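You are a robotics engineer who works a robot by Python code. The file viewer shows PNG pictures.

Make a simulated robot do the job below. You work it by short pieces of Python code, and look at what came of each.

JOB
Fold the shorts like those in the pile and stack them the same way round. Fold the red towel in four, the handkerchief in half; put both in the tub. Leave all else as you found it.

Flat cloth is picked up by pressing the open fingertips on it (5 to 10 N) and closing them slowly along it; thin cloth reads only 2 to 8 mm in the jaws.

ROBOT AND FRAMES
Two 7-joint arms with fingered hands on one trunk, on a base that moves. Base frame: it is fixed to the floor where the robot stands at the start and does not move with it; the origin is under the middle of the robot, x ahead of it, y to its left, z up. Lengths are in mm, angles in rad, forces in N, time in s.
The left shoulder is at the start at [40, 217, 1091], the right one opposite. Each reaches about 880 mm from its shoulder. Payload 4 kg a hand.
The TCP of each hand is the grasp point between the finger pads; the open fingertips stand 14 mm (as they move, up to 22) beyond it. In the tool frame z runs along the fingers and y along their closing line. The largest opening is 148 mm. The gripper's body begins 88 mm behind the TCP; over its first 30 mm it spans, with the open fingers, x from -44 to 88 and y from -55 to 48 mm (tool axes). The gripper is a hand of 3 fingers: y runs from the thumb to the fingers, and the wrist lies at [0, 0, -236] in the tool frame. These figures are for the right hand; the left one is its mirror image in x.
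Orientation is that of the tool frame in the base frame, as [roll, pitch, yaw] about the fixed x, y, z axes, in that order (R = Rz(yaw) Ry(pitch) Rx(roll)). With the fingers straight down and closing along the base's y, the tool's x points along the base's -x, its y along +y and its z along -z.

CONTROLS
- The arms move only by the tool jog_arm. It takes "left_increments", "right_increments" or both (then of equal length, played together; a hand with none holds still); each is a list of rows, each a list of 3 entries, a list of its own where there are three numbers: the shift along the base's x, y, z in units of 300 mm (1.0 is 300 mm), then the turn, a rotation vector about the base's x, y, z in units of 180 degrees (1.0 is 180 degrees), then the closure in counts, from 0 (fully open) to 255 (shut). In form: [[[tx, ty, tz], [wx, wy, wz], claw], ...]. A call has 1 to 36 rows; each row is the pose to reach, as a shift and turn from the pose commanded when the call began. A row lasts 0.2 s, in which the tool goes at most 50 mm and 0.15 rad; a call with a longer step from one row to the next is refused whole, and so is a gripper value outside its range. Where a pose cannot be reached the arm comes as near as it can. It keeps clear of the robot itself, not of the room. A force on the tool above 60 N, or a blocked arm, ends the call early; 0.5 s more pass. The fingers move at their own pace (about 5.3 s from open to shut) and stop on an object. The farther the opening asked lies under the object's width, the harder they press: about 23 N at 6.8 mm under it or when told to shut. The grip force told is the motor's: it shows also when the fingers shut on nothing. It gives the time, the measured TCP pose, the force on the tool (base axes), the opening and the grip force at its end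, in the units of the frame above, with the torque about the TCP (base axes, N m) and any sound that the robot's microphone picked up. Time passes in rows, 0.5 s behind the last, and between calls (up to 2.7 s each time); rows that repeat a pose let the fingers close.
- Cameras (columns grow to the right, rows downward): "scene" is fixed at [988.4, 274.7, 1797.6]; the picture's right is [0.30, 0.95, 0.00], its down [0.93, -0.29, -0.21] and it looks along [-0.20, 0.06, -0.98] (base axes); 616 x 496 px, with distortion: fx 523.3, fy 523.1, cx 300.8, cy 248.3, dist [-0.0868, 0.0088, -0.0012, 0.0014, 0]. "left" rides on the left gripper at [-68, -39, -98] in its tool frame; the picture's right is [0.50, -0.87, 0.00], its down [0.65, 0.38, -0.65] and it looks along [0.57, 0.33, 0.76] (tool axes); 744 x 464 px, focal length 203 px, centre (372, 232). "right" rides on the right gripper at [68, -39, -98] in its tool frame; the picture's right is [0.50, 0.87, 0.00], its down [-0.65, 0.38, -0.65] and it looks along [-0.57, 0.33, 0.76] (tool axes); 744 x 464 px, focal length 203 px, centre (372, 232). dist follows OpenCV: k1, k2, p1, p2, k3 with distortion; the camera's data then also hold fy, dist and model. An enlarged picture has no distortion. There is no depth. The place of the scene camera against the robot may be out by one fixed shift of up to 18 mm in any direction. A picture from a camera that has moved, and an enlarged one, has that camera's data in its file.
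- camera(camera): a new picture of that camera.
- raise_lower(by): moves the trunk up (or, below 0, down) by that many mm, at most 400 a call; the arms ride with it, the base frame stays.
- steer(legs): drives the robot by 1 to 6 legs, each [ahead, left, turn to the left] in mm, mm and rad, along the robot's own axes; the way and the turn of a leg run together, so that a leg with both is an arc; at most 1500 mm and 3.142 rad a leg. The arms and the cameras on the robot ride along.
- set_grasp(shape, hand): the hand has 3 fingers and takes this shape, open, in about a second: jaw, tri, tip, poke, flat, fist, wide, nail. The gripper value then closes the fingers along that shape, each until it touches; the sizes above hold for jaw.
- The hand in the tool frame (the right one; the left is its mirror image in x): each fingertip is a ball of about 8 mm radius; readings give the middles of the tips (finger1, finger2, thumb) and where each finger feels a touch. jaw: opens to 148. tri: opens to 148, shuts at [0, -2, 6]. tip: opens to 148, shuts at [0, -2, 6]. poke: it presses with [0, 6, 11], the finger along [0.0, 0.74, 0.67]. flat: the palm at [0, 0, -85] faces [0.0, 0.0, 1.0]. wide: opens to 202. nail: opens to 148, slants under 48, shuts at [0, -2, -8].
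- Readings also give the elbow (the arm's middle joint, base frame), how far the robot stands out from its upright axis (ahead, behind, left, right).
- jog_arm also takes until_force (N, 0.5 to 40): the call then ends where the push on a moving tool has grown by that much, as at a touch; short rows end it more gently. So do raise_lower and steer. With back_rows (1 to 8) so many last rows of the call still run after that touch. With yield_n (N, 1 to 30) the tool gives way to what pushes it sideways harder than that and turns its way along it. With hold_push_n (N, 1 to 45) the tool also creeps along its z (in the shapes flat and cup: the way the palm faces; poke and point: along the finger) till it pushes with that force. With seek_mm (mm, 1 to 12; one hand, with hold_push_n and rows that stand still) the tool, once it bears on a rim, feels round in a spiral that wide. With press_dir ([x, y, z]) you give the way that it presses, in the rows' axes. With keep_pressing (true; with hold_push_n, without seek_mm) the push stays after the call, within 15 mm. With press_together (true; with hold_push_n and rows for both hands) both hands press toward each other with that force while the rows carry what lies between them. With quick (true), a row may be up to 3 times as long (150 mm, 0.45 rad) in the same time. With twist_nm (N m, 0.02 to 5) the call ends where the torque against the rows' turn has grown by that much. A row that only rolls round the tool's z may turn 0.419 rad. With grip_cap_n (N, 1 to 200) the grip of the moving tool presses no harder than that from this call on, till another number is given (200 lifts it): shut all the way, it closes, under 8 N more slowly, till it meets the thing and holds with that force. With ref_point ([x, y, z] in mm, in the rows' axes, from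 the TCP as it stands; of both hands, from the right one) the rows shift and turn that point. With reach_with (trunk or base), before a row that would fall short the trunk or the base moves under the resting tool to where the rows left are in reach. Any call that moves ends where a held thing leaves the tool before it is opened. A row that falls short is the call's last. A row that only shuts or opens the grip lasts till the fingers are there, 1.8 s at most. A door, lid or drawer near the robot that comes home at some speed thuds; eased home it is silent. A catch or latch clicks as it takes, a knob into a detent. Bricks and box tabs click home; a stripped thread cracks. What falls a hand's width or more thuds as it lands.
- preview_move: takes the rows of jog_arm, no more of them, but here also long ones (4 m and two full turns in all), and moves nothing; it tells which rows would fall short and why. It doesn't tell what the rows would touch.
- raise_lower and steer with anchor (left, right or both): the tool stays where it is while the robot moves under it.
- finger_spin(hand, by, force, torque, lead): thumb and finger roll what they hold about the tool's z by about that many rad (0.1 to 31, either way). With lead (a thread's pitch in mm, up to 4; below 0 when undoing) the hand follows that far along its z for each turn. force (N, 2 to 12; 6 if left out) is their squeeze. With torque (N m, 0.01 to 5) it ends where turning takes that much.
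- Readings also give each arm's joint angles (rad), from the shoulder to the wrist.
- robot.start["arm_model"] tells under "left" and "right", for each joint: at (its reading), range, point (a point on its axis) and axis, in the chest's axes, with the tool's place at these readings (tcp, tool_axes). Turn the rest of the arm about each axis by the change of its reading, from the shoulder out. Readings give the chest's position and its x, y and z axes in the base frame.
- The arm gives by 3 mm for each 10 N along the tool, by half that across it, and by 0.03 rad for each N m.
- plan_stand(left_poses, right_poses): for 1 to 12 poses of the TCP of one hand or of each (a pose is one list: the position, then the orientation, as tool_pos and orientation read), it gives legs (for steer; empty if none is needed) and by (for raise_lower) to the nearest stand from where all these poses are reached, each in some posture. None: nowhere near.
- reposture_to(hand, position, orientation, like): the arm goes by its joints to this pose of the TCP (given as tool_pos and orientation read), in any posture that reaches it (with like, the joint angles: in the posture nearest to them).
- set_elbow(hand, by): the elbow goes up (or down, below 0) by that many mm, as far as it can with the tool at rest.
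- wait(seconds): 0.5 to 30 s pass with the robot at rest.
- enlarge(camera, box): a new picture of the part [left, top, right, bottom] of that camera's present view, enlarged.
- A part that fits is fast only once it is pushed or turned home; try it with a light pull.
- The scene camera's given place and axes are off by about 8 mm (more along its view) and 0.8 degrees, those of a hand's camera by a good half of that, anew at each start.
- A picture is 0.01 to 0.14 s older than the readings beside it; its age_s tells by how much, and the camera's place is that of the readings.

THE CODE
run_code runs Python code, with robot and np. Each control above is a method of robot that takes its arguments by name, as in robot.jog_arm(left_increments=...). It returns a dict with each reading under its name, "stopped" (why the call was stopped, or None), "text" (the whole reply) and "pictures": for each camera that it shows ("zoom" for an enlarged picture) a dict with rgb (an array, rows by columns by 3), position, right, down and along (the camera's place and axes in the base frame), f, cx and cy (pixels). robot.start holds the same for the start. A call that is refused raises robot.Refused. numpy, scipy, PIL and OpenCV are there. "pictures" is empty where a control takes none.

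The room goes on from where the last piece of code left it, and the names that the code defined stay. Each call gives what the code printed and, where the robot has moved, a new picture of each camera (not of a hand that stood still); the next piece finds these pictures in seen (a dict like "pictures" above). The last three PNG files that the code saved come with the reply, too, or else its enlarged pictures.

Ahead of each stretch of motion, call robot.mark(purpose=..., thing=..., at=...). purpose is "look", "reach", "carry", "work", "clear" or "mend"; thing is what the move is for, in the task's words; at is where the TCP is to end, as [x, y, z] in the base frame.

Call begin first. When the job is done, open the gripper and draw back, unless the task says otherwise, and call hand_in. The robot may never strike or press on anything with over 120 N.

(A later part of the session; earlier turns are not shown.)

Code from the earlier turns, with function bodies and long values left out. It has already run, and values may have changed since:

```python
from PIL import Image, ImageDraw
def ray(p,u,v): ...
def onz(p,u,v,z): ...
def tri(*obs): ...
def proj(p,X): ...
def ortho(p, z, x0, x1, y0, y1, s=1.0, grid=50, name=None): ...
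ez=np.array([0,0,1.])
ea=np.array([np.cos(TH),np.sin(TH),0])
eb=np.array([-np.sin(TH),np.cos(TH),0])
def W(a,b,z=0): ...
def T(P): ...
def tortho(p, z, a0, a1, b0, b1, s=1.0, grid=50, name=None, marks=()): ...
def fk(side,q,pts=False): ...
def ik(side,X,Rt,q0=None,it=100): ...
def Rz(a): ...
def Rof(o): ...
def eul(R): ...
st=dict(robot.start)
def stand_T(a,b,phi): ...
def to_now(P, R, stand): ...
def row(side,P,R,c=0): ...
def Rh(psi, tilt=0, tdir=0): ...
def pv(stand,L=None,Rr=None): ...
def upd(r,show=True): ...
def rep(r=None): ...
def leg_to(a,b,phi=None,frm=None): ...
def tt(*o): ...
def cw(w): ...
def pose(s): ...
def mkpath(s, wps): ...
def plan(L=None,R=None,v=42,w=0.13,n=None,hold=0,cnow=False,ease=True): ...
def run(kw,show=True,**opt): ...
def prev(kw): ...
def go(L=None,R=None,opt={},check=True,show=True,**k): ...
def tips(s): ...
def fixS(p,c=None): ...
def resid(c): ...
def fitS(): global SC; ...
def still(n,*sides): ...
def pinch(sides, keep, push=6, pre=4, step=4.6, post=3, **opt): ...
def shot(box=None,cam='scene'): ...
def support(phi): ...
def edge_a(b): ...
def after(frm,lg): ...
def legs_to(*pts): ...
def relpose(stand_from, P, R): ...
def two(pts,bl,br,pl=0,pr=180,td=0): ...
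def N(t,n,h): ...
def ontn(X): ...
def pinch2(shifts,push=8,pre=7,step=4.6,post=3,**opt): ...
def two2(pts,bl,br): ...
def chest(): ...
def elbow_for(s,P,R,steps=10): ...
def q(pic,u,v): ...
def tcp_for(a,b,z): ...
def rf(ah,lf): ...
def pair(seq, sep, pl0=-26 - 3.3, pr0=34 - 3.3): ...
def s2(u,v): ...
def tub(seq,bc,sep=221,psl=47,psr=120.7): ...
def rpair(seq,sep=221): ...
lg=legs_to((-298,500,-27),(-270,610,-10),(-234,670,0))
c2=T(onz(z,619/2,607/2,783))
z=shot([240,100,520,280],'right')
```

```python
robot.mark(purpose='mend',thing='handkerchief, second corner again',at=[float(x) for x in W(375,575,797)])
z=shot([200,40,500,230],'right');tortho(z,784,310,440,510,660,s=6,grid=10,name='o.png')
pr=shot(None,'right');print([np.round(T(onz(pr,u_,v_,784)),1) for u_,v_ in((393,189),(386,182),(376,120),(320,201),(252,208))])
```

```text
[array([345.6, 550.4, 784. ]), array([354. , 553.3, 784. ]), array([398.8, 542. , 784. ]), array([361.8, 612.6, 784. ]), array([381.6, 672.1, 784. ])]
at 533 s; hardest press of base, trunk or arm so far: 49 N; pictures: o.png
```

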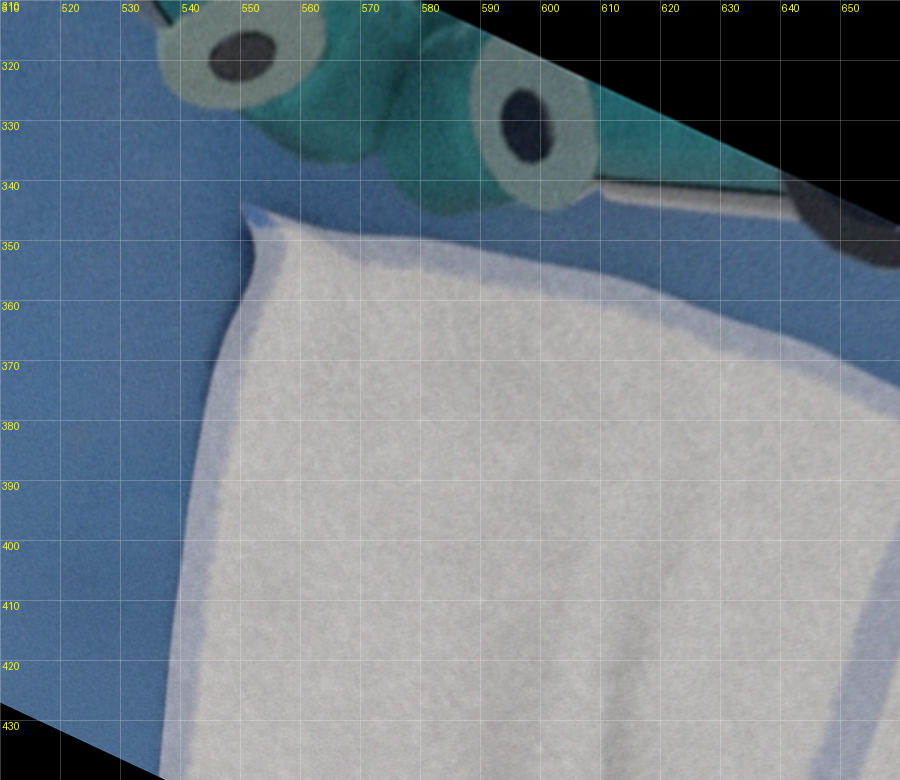

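```python
go(R=[(W(372,572,830),Rh(121),cw(42)),(W(382,579,818),Rh(119),cw(42)),(W(382,579,804),Rh(119),None)],n=9,v=22,cnow=True,show=False)
print([np.round(T(t)) for t in tips('right')],st['right_grip_width'])
pinch(['right'],-1,push=7,pre=7,step=3.5)
z=shot([240,100,520,280],'right');Image.fromarray(z['rgb']).save('a.png')
print(np.linalg.norm(pose('left')[0]-pose('right')[0]))
```

```text
preview 9 rows: every row is in reach
[array([381., 551., 797.]), array([356., 594., 797.]), array([407., 593., 797.])] 42.1
t 542.7 stopped None | base a,b,phi [-234.4  667.4    0.2] chest z 1101.6
  left T [440.5 771.6 823. ] F [-0.1, -0.4, -1.1] w 13.3 g 22.8 q [ 1.63  0.3  -1.88  1.24 -2.09  1.3  -0.65]
  right T [373.6 574.7 791.8] F [2.3, 1.2, 6.7] w 11.7 g 23.1 q [ 1.57  0.26 -1.84  1.13 -1.93  1.58 -0.11]
  > left_mean force: [-0.06, -0.41, -1.05]
  > right_mean force: [1.97, 1.08, 6.96]
  > right joints allow a turn about the tool's z of: [3.491, -2.793]
  > hardest press of base, trunk or arm so far: 49 N
  > stops so far: 2
210.28792166931507
at 543 s; hardest press of base, trunk or arm so far: 49 N; pictures: scene, right, a.png
```

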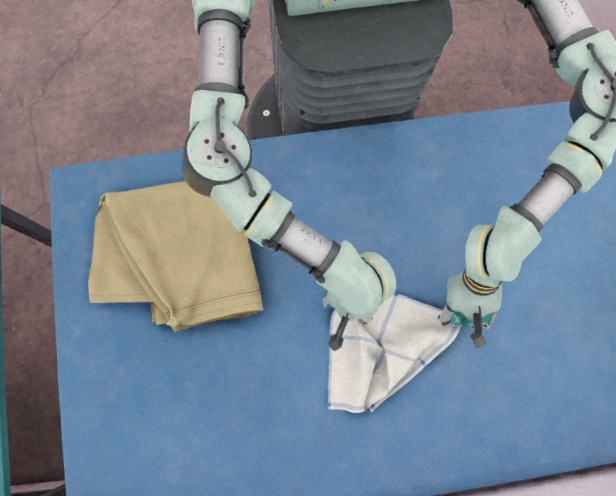

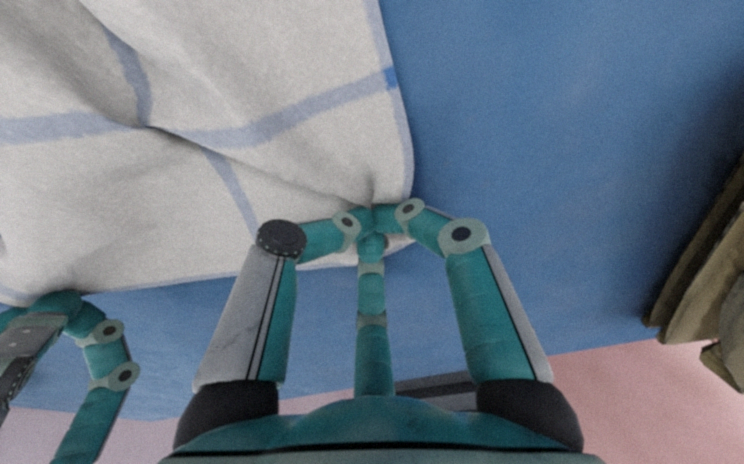

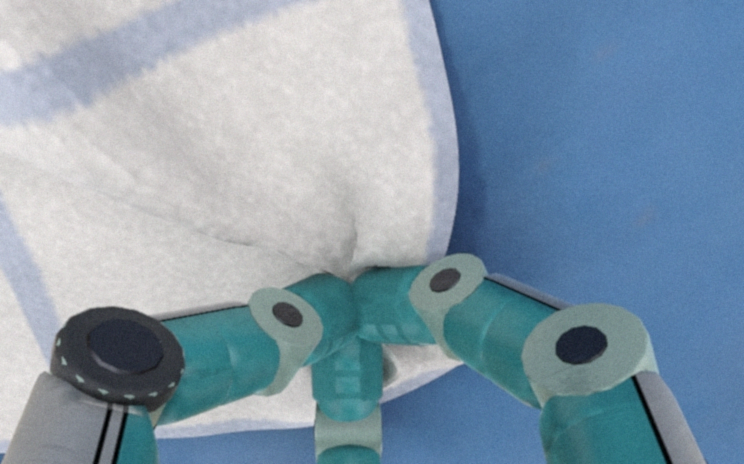

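```python
robot.mark(purpose='work',thing='handkerchief: draw it flat by two corners',at=[float(x) for x in W(120,680,850)])
def hk(seq,sep=207):
    L=[];R=[]
    for a,b,z,an,psl,psr,t in seq:
        d=np.array([np.sin(np.radians(an)),np.cos(np.radians(an))])*sep/2
        L.append((W(a+d[0],b+d[1],z),Rh(psl,t[0]),None));R.append((W(a-d[0],b-d[1],z),Rh(psr,t[1]),None))
    return dict(L=L,R=R)
go(**hk([(398,674,835,17,20,121,(16,0)),(330,676,862,8,35,129,(8,0)),(240,678,862,0,45,135,(0,0)),(125,680,845,0,45,135,(0,0))]),v=26)
p=shot([280,130,520,360]);tortho(p,786,60,420,500,870,s=2.6,name='o.png');
```

```text
preview 16 rows: every row is in reach
t 547.2 stopped None | base a,b,phi [-234.4  667.4    0.2] chest z 1101.6
  left T [125.4 783.7 844.5] F [-0.2, 0.2, -0.6] w 13.3 g 23.4 q [ 1.69  0.57 -1.8   2.29 -2.1   1.66  0.42]
  right T [123.9 575.3 842. ] F [0.2, 0.0, 0.8] w 11.7 g 23.2 q [ 1.69  0.5  -1.79  2.27 -2.09  1.65  0.48]
  > left joints allow a turn about the tool's z of: [3.665, -3.142]
  > right joints allow a turn about the tool's z of: [3.142, -3.665]
  > hardest press of base, trunk or arm so far: 49 N
  > stops so far: 2
at 547 s; hardest press of base, trunk or arm so far: 49 N; pictures: scene, right, left, o.png
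```

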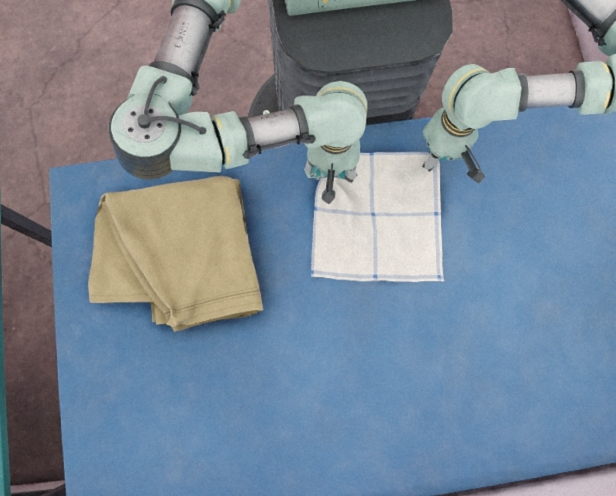

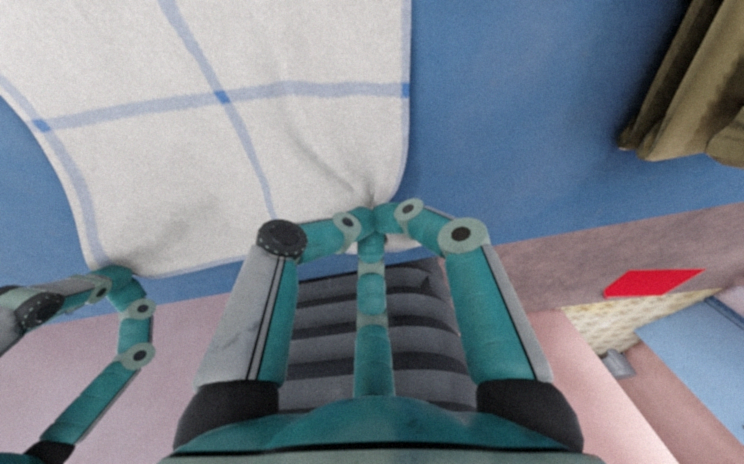

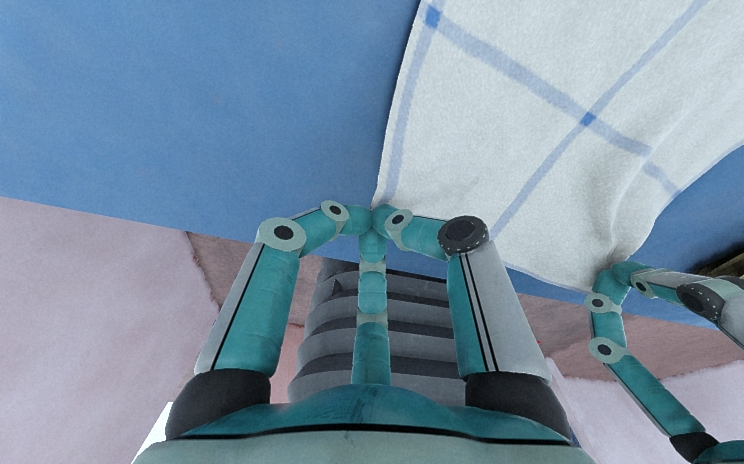

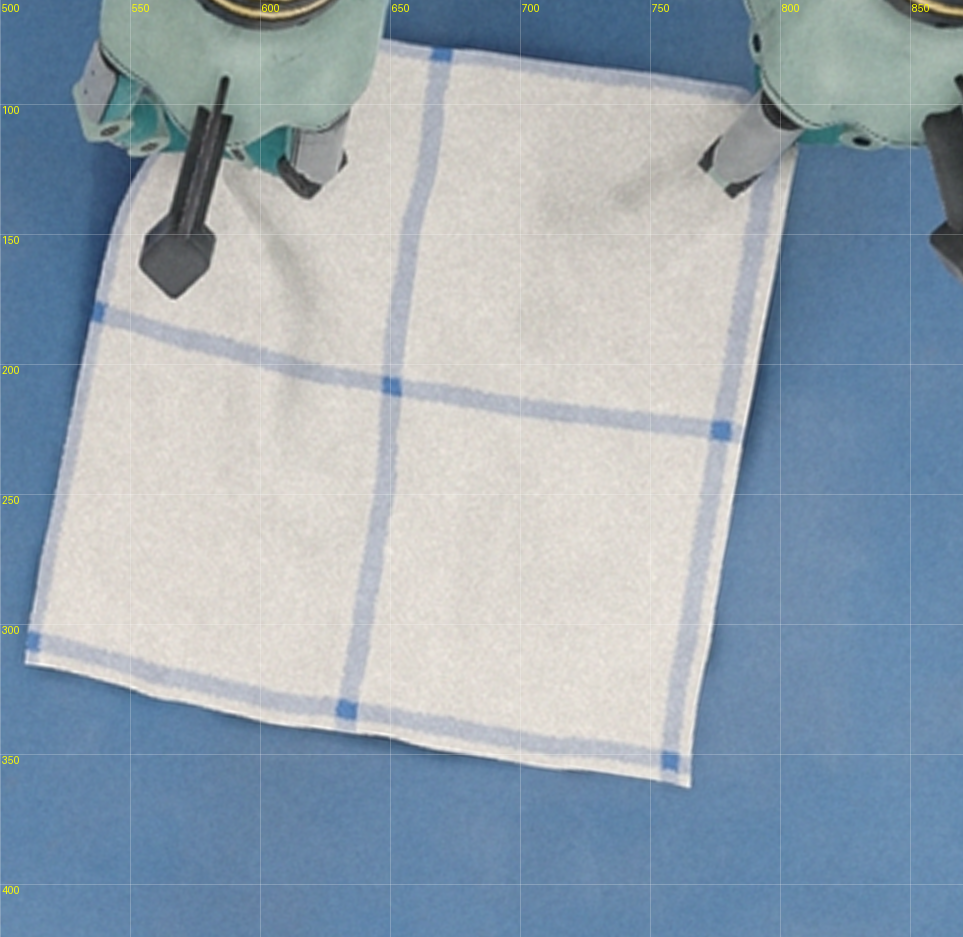

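```python
bL,bR=1490,1286
fold=[((480,1150,25),(480,1115,33)),((470,1075,20),(470,1040,27)),((490,1040,23),(490,1005,30)),((545,1000,33),(545,966,41)),((600,955,43),(598,921,54)),((618,925,46),(615,892,58)),((590,895,38),(596,868,52)),((545,862,27),(565,846,41)),((512,836,18),(542,832,33)),((500,820,15),(532,820,30))]
def fpath(seq):
    return [(W(l[0],bL,l[1]),Rh(45,l[2]),None) for l,r in seq],[(W(r[0],bR,r[1]),Rh(135,r[2]),None) for l,r in seq]
S3=stand_T(-212,1255,0);L,R=fpath(fold)
print(pv(S3,[(P,Rm) for P,Rm,_ in L],[(P,Rm) for P,Rm,_ in R]))
for P,Rm,_ in L:
    Pn,Rn=to_now(P,Rm,S3);e,qq,err=elbow_for('left',Pn,Rn)
    x,y,h0=st['robot x, y, heading'];E=S3[0]+Rz(S3[1]-h0)@(W(*e)-np.array([x,y,0]));print('   elbow',np.round(T(E)),qq,err)
```

```text
every row is in reach
   elbow [ 133. 1586. 1275.] [ 2.11  0.4  -1.84  0.88 -1.89  1.76 -0.87] 0.1
   elbow [ 141. 1607. 1243.] [ 2.02  0.46 -1.84  1.03 -1.9   1.71 -0.76] 0.3
   elbow [ 149. 1612. 1219.] [ 1.94  0.47 -1.82  1.05 -1.94  1.59 -0.68] 0.3
   elbow [ 163. 1606. 1178.] [ 1.81  0.46 -1.76  1.01 -2.04  1.33 -0.56] 0.0
   elbow [ 177. 1588. 1129.] [ 1.66  0.4  -1.7   0.87 -2.13  1.05 -0.46] 0.1
   elbow [ 182. 1575. 1104.] [ 1.58  0.37 -1.68  0.78 -2.15  0.93 -0.43] 0.2
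   elbow [ 181. 1580. 1103.] [ 1.58  0.38 -1.71  0.82 -2.09  1.04 -0.5 ] 0.1
   elbow [ 178. 1588. 1104.] [ 1.59  0.4  -1.76  0.88 -2.01  1.21 -0.57] 0.1
   elbow [ 179. 1585. 1101.] [ 1.59  0.39 -1.8   0.86 -1.94  1.33 -0.66] 0.1
   elbow [ 180. 1584. 1095.] [ 1.57  0.39 -1.82  0.86 -1.92  1.36 -0.68] 0.1
at 547 s; hardest press of base, trunk or arm so far: 49 N; pictures: scene
```

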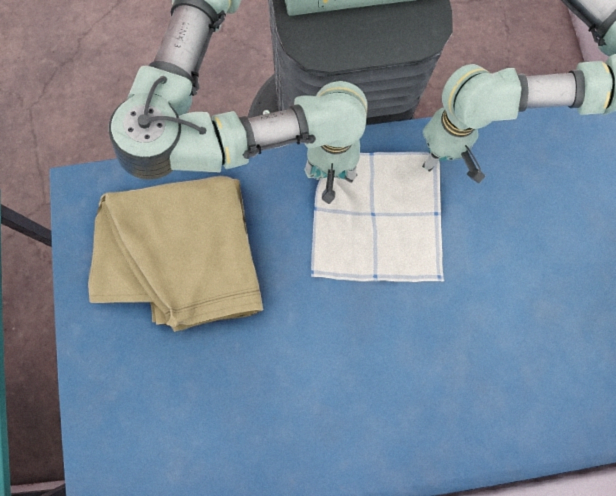

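```python
robot.mark(purpose='carry',thing='handkerchief to the tub',at=[float(x) for x in W(470,1388,1060)])
L=[(W(165,792,930),Rh(45,3),None),(W(260,820,1030),Rh(45,10),None),(W(370,865,1110),Rh(45,19),None),(W(458,902,1150),Rh(45,25),None)]
R=[(W(165,585,912),Rh(135,4),None),(W(260,615,1000),Rh(135,14),None),(W(370,661,1075),Rh(135,25),None),(W(458,698,1115),Rh(135,33),None)]
go(L=L,R=R,v=28)
z=shot([380,220,616,420]);Image.fromarray(z['rgb']).resize((1232,1000),Image.LANCZOS).save('s.png')
lg=legs_to((-213,1255,0))
```

```text
preview 19 rows: every row is in reach
t 552.4 stopped None | base a,b,phi [-234.4  667.3    0.2] chest z 1101.6
  left T [ 457.9  902.9 1149.6] F [-1.0, -1.3, -1.4] w 13.3 g 23.4 q [ 2.12  0.4  -1.83  0.91 -1.91  1.77 -0.85]
  right T [ 458.4  698.5 1114.5] F [0.0, 0.3, 0.4] w 11.7 g 22.8 q [ 2.04 -0.04 -1.77  0.88 -2.02  1.62 -0.34]
  > left joints allow a turn about the tool's z of: [2.094, -4.014]
  > right joints allow a turn about the tool's z of: [3.665, -2.618]
  > hardest press of base, trunk or arm so far: 49 N
  > stops so far: 2
leg [ 22.14 587.7   -0.  ] clearance [50. 49. 47. 46. 45. 43. 42. 41. 39. 38.]
at 553 s; hardest press of base, trunk or arm so far: 49 N; pictures: scene, right, left, s.png
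```

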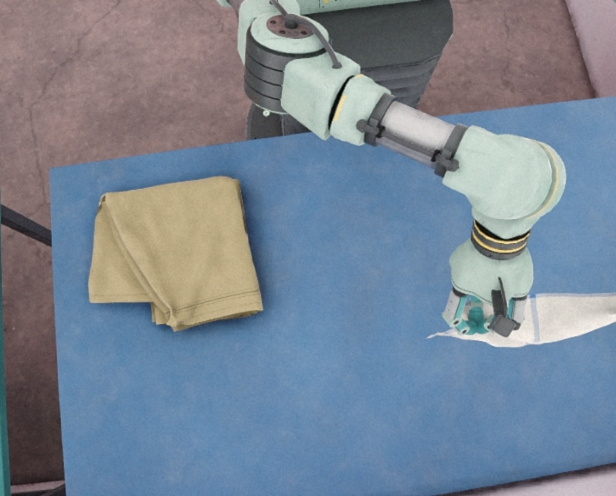

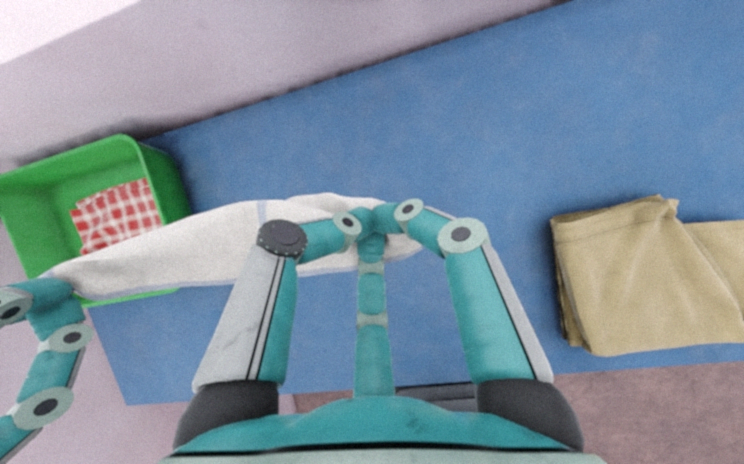

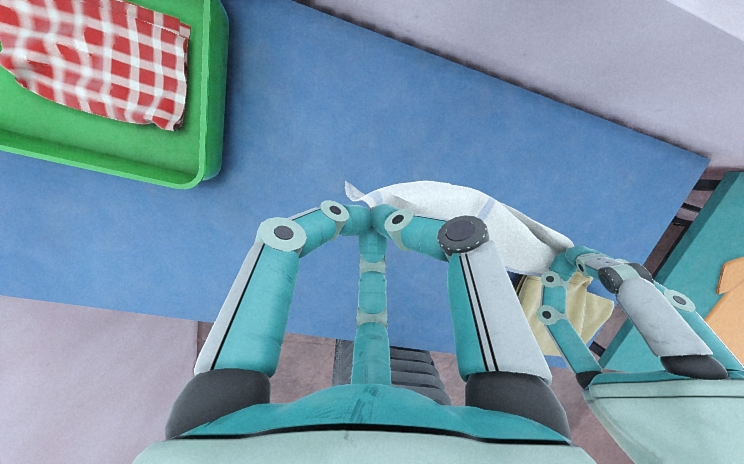

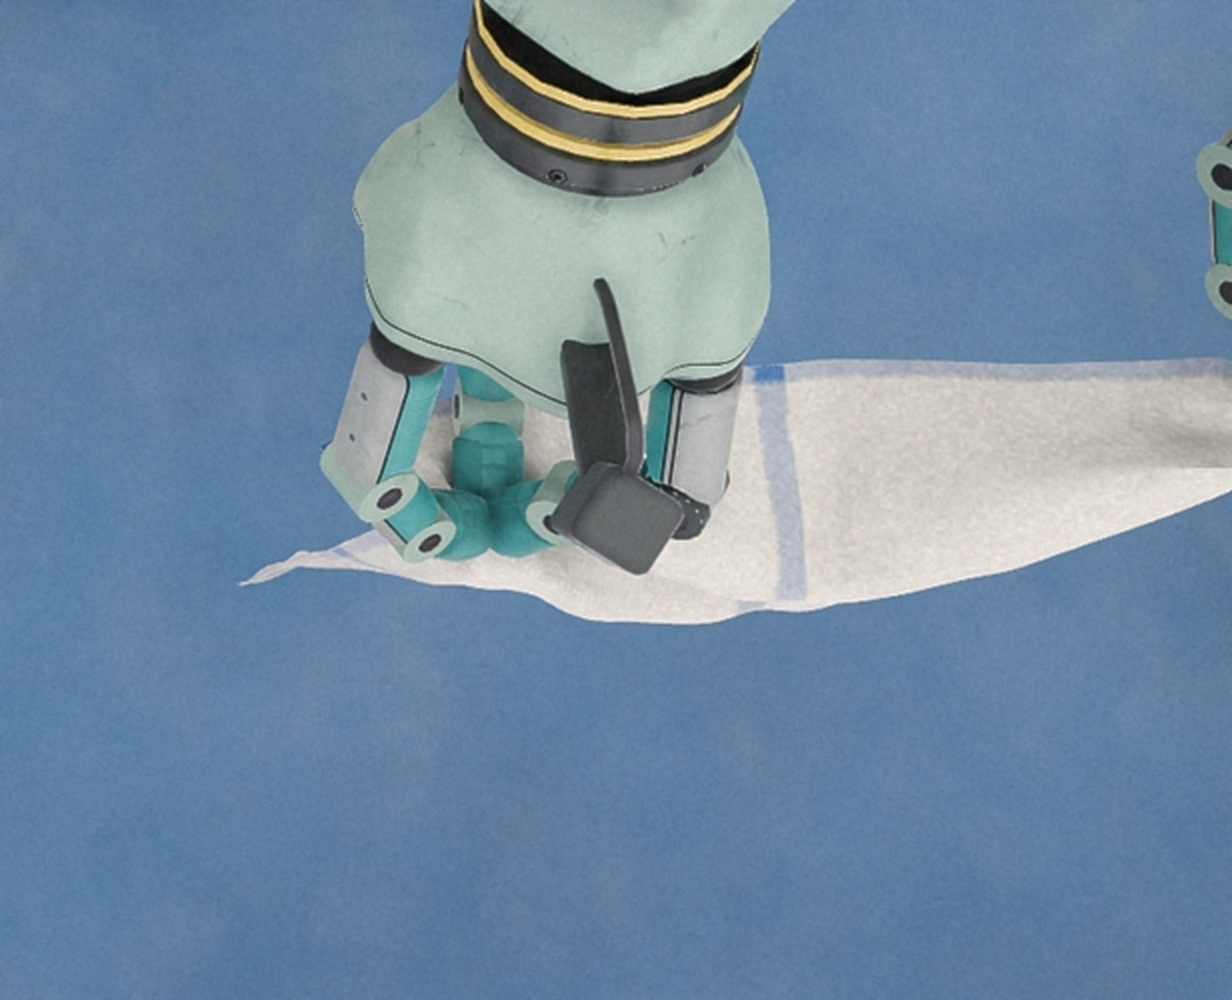

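```python
upd(robot.steer(legs=lg))
print(T(st['left_elbow']),st['stands out'])
```

```text
t 557.9 stopped None | base a,b,phi [-214.1 1273.     0.4] chest z 1101.6
  left T [ 474.7 1513.6 1149.4] F [-0.1, -1.0, -0.5] w 13.3 g 22.5 q [ 2.12  0.4  -1.83  0.91 -1.91  1.77 -0.85]
  right T [ 476.2 1309.6 1114.5] F [0.0, 0.6, 1.1] w 11.7 g 22.6 q [ 2.04 -0.04 -1.77  0.88 -2.02  1.62 -0.34]
  > hardest press of base, trunk or arm so far: 49 N
  > stops so far: 2
[ 123.221 1609.246 1277.   ] [740.0, 280.0, 410.0, 280.0]
at 558 s; hardest press of base, trunk or arm so far: 49 N; pictures: scene, right, left
```

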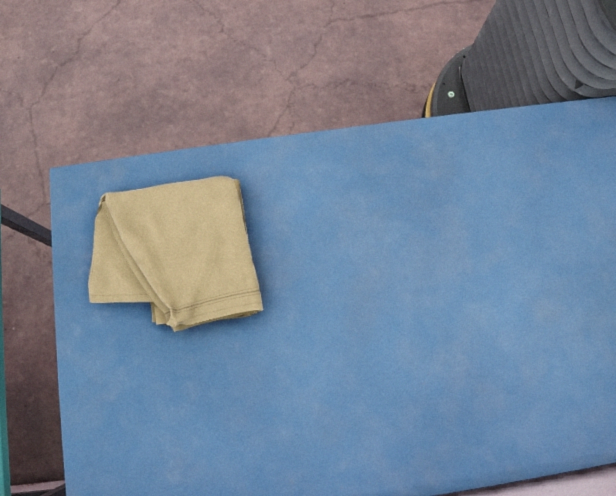

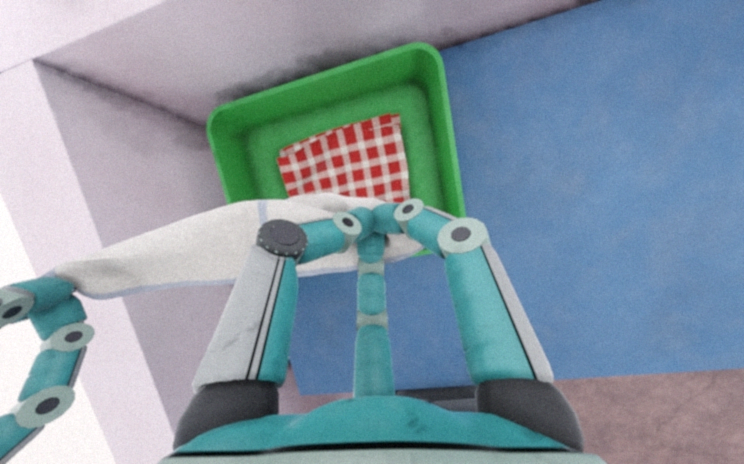

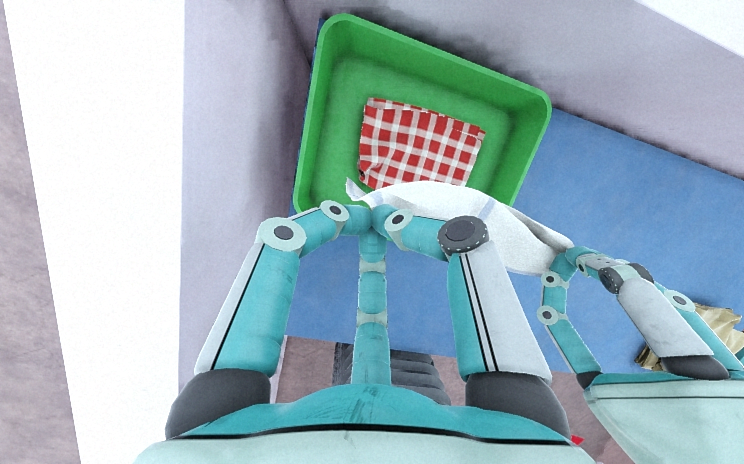

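```python
robot.mark(purpose='work',thing='handkerchief: lay the first half in the tub',at=[float(x) for x in W(620,1388,925)])
f1=[((440,1095,12),(440,1060,20)),((428,1045,9),(428,1010,16)),((470,1028,16),(470,993,24)),((545,1012,31),(545,977,40)),((612,992,45),(610,957,55)),((625,955,47),(622,921,58))]
L,R=fpath(f1)
for P,Rm,_ in L: print(elbow_for('left',P,Rm)[0])
go(L=L,R=R,v=19,w=0.1)
pl=shot(None,'left');pr=shot(None,'right')
a=tortho(pl,803,400,700,1200,1580,s=1.7);b=tortho(pr,803,400,700,1200,1580,s=1.7);Image.fromarray(np.hstack([a,b])).save('f.png')
```

```text
[ 140. 1594. 1260.]
[ 144. 1613. 1238.]
[ 154. 1606. 1218.]
[ 167. 1596. 1185.]
[ 180. 1576. 1144.]
[ 184. 1567. 1117.]
preview 21 rows: every row is in reach
t 563.9 stopped None | base a,b,phi [-214.1 1273.     0.4] chest z 1101.6
  left T [ 624.4 1489.5  955.8] F [-0.8, -2.5, -1.8] w 13.3 g 22.9 q [ 1.64  0.31 -1.69  0.75 -2.13  0.96 -0.44]
  right T [ 621.3 1284.7  921.7] F [0.0, 0.3, 1.0] w 11.7 g 22.8 q [ 1.57 -0.1  -1.87  0.62 -2.51  0.89  0.2 ]
  > left joints allow a turn about the tool's z of: [2.618, -3.665]
  > right joints allow a turn about the tool's z of: [2.967, -3.316]
  > hardest press of base, trunk or arm so far: 49 N
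  > stops so far: 2
at 564 s; hardest press of base, trunk or arm so far: 49 N; pictures: scene, right, left, f.png
```

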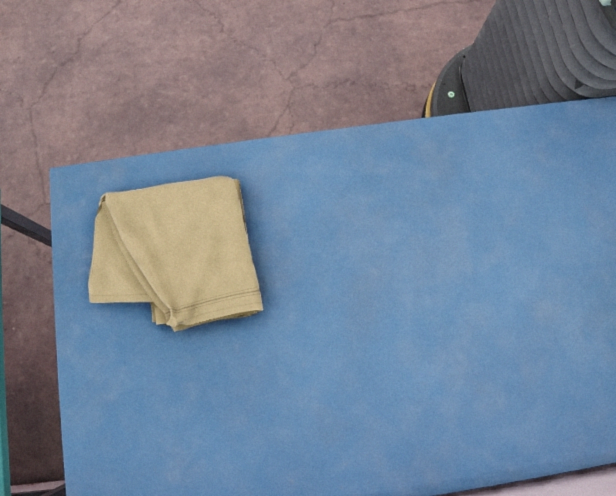

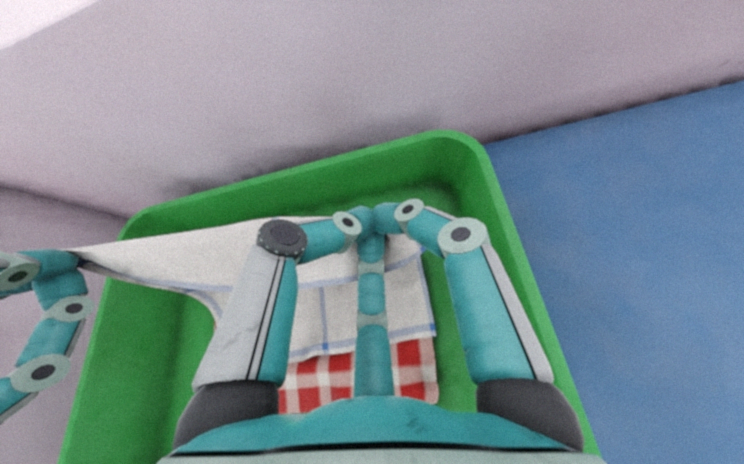

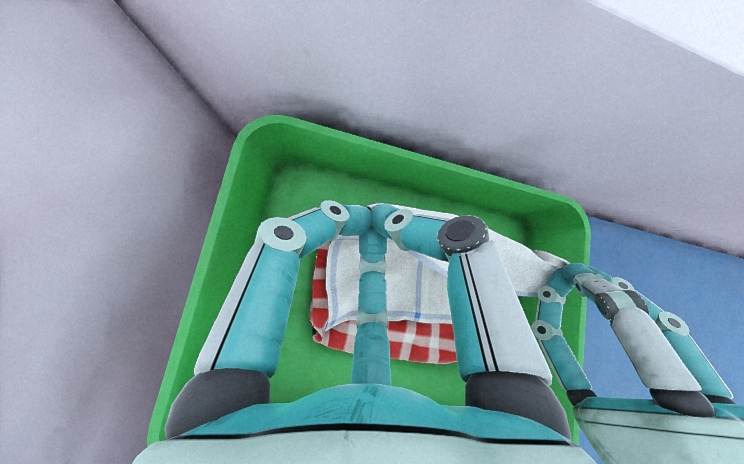

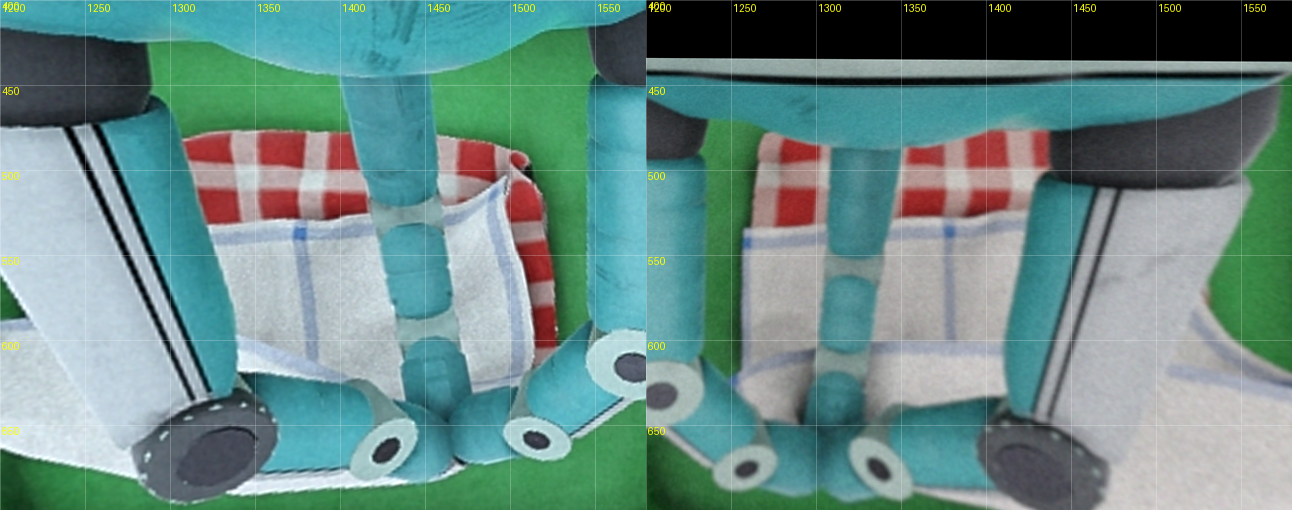

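```python
robot.mark(purpose='work',thing='handkerchief: fold in half',at=[float(x) for x in W(552,1385,822)])
L=[(W(628,1489,918),Rh(45,48),None),(W(606,1488,884),Rh(45,41),None),(W(568,1486,854),Rh(45,31),None),(W(540,1485,838),Rh(45,24),None)]
R=[(W(626,1285,888),Rh(135,59),None),(W(618,1284,864),Rh(135,55),None),(W(602,1284,846),Rh(135,48),None),(W(588,1284,836),Rh(135,44),None)]
go(L=L,R=R,v=15,w=0.09)
pl=shot(None,'left');pr=shot(None,'right')
a=tortho(pl,808,430,730,1200,1580,s=1.7);b=tortho(pr,808,430,730,1200,1580,s=1.7);Image.fromarray(np.hstack([a,b])).save('f.png')
```

```text
preview 13 rows: every row is in reach
t 568.0 stopped None | base a,b,phi [-214.1 1273.     0.4] chest z 1101.6
  left T [ 540.6 1484.8  837.7] F [0.0, -1.5, -0.9] w 13.3 g 23.0 q [ 1.57  0.32 -1.77  0.8  -2.    1.24 -0.6 ]
  right T [ 588.9 1284.8  835.1] F [0.3, 0.1, 0.7] w 11.4 g 22.6 q [ 1.46 -0.15 -1.79  0.48 -2.3   0.95 -0.1 ]
  > left joints allow a turn about the tool's z of: [2.443, -3.84]
  > right joints allow a turn about the tool's z of: [3.316, -2.967]
  > hardest press of base, trunk or arm so far: 49 N
  > stops so far: 2
at 568 s; hardest press of base, trunk or arm so far: 49 N; pictures: scene, right, left, f.png
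```

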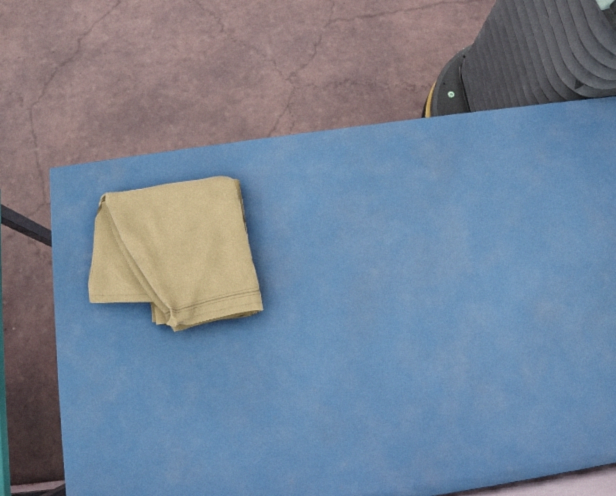

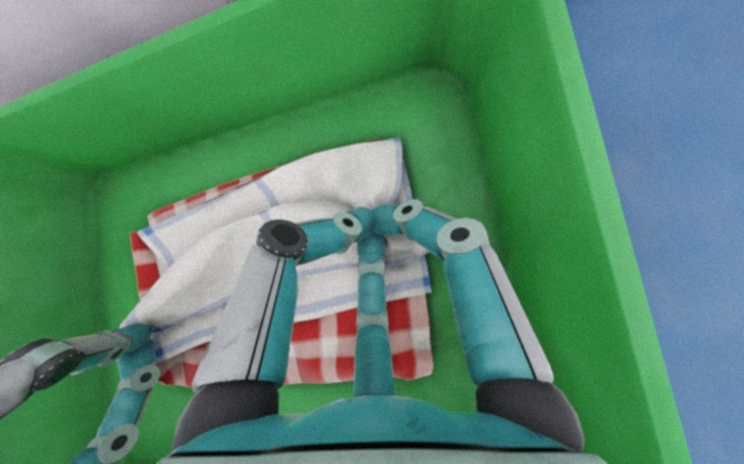

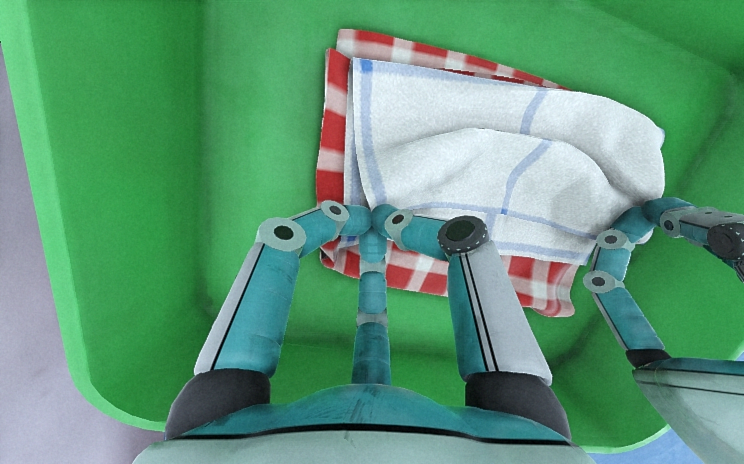

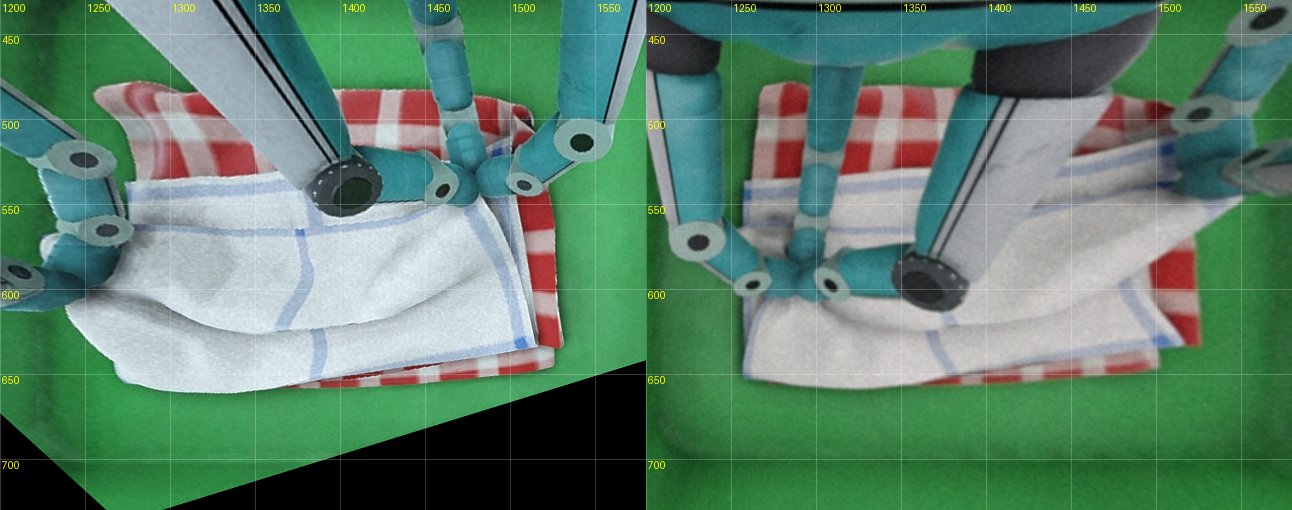

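```python
go(L=[(W(524,1487,834),Rh(45,19),None),(W(516,1488,828),Rh(45,17),None)],R=[(W(570,1285,830),Rh(135,39),None),(W(560,1285,822),Rh(135,36),None)],v=10,w=0.07)
pl=shot(None,'left');pr=shot(None,'right')
a=tortho(pl,808,430,730,1200,1580,s=1.7);b=tortho(pr,808,430,730,1200,1580,s=1.7);Image.fromarray(np.hstack([a,b])).save('f.png')
```

```text
preview 5 rows: every row is in reach
t 569.8 stopped None | base a,b,phi [-214.1 1273.     0.4] chest z 1101.6
  left T [ 515.4 1488.1  827.9] F [-0.1, -0.4, -0.5] w 13.3 g 23.2 q [ 1.57  0.32 -1.78  0.8  -1.95  1.35 -0.67]
  right T [ 559.4 1284.8  822.4] F [0.1, 0.3, 1.0] w 11.4 g 23.0 q [ 1.48 -0.12 -1.79  0.57 -2.22  1.09 -0.18]
  > left joints allow a turn about the tool's z of: [2.269, -3.84]
  > right joints allow a turn about the tool's z of: [3.316, -2.793]
  > hardest press of base, trunk or arm so far: 49 N
  > stops so far: 2
at 570 s; hardest press of base, trunk or arm so far: 49 N; pictures: scene, right, left, f.png
```

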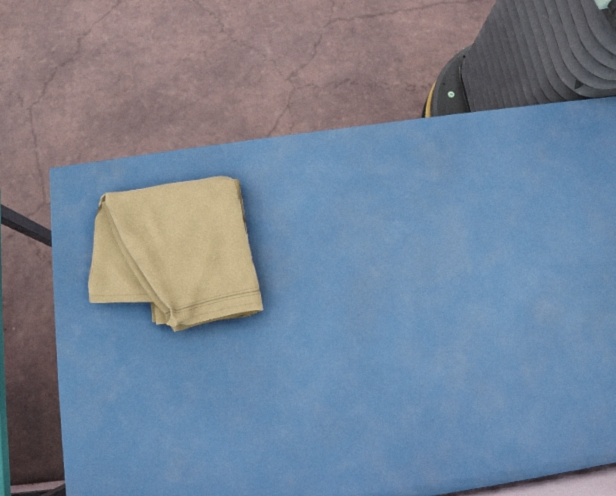

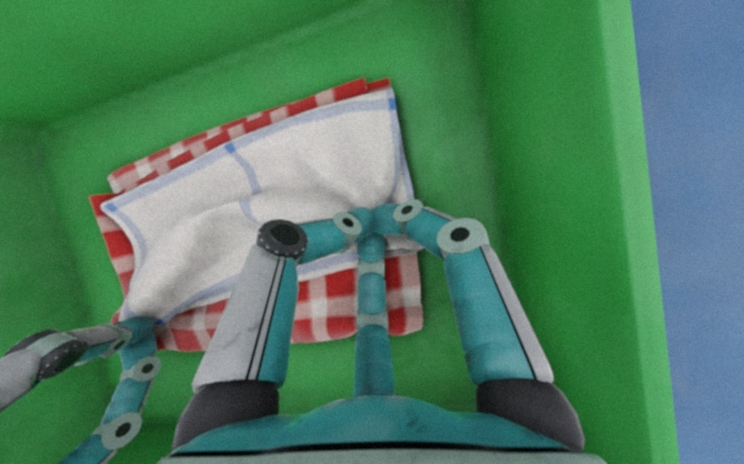

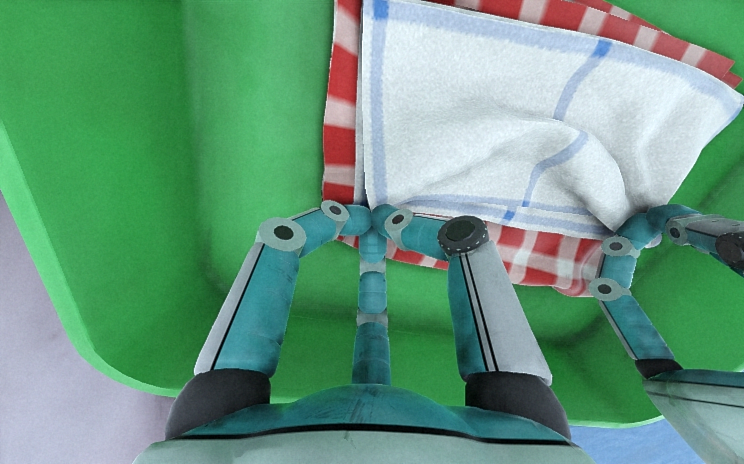

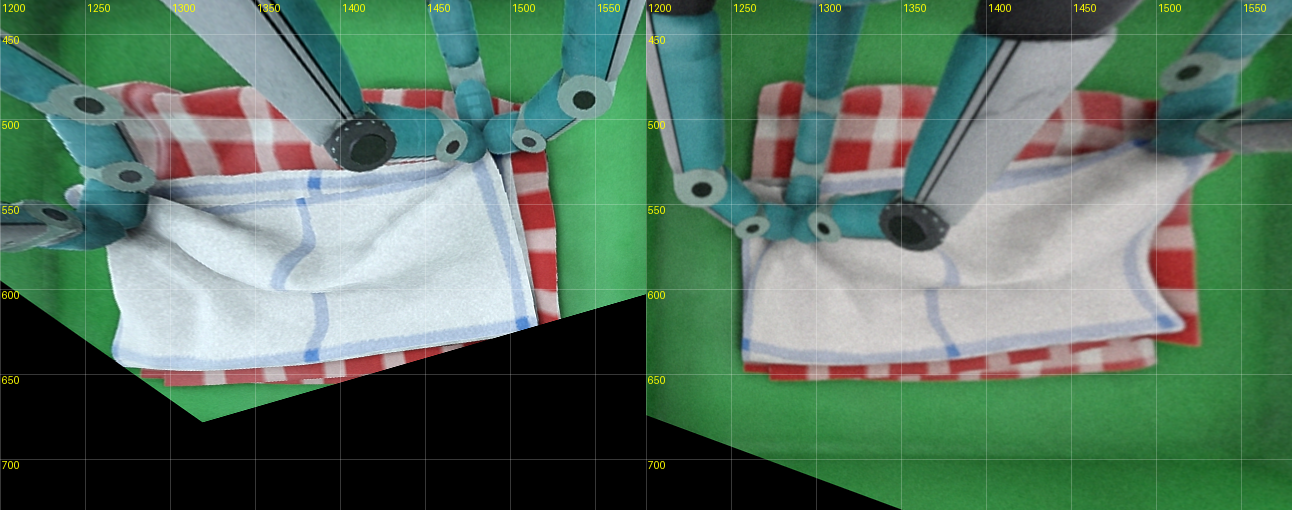

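```python
robot.mark(purpose='clear',thing='handkerchief in the tub',at=[float(x) for x in W(505,1335,1020)])
PL,RL=pose('left');PR,RR=pose('right')
run(plan(L=[(PL-ez*3+eb*2,RL,cw(24)),(PL+ez*3+eb*3,RL,cw(42))],R=[(PR-ez*1-eb*2,RR,cw(24)),(PR+ez*8-eb*4-ea*3,RR,cw(44))],n=9,ease=False),show=False)
go(L=[(PL+ez*35-ea*4,RL,None),(W(512,1480,920),Rh(45,24),None),(W(520,1455,1000),Rh(45,33),None)],R=[(PR+ez*40-ea*8,RR,None),(W(535,1272,920),Rh(130,34),None),(W(520,1240,1000),Rh(125,35),None)],v=28)
pl=shot(None,'left');pr=shot(None,'right')
a=tortho(pl,808,430,730,1200,1580,s=1.7);b=tortho(pr,808,430,730,1200,1580,s=1.7);Image.fromarray(np.hstack([a,b])).save('f.png')
zl=shot([290,80,530,260],'left');Image.fromarray(zl['rgb']).resize((1488,928),Image.LANCZOS).save('a.png')
```

```text
preview 8 rows: every row is in reach
t 575.2 stopped None | base a,b,phi [-214.1 1273.     0.4] chest z 1101.6
  left T [ 518.8 1454.5 1000.3] F [-0.7, -1.2, -1.7] w 41.3 g 0.0 q [ 1.85  0.42 -1.78  1.19 -2.11  1.37 -0.36]
  right T [ 520.  1240.3 1000. ] F [-0.1, -0.1, 0.3] w 43.7 g 0.0 q [ 1.83  0.14 -1.77  1.06 -2.18  1.41 -0.01]
  > left joints allow a turn about the tool's z of: [2.618, -3.665]
  > right joints allow a turn about the tool's z of: [3.316, -2.967]
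  > hardest press of base, trunk or arm so far: 49 N
  > stops so far: 2
at 575 s; hardest press of base, trunk or arm so far: 49 N; pictures: scene, right, left, f.png, a.png
```

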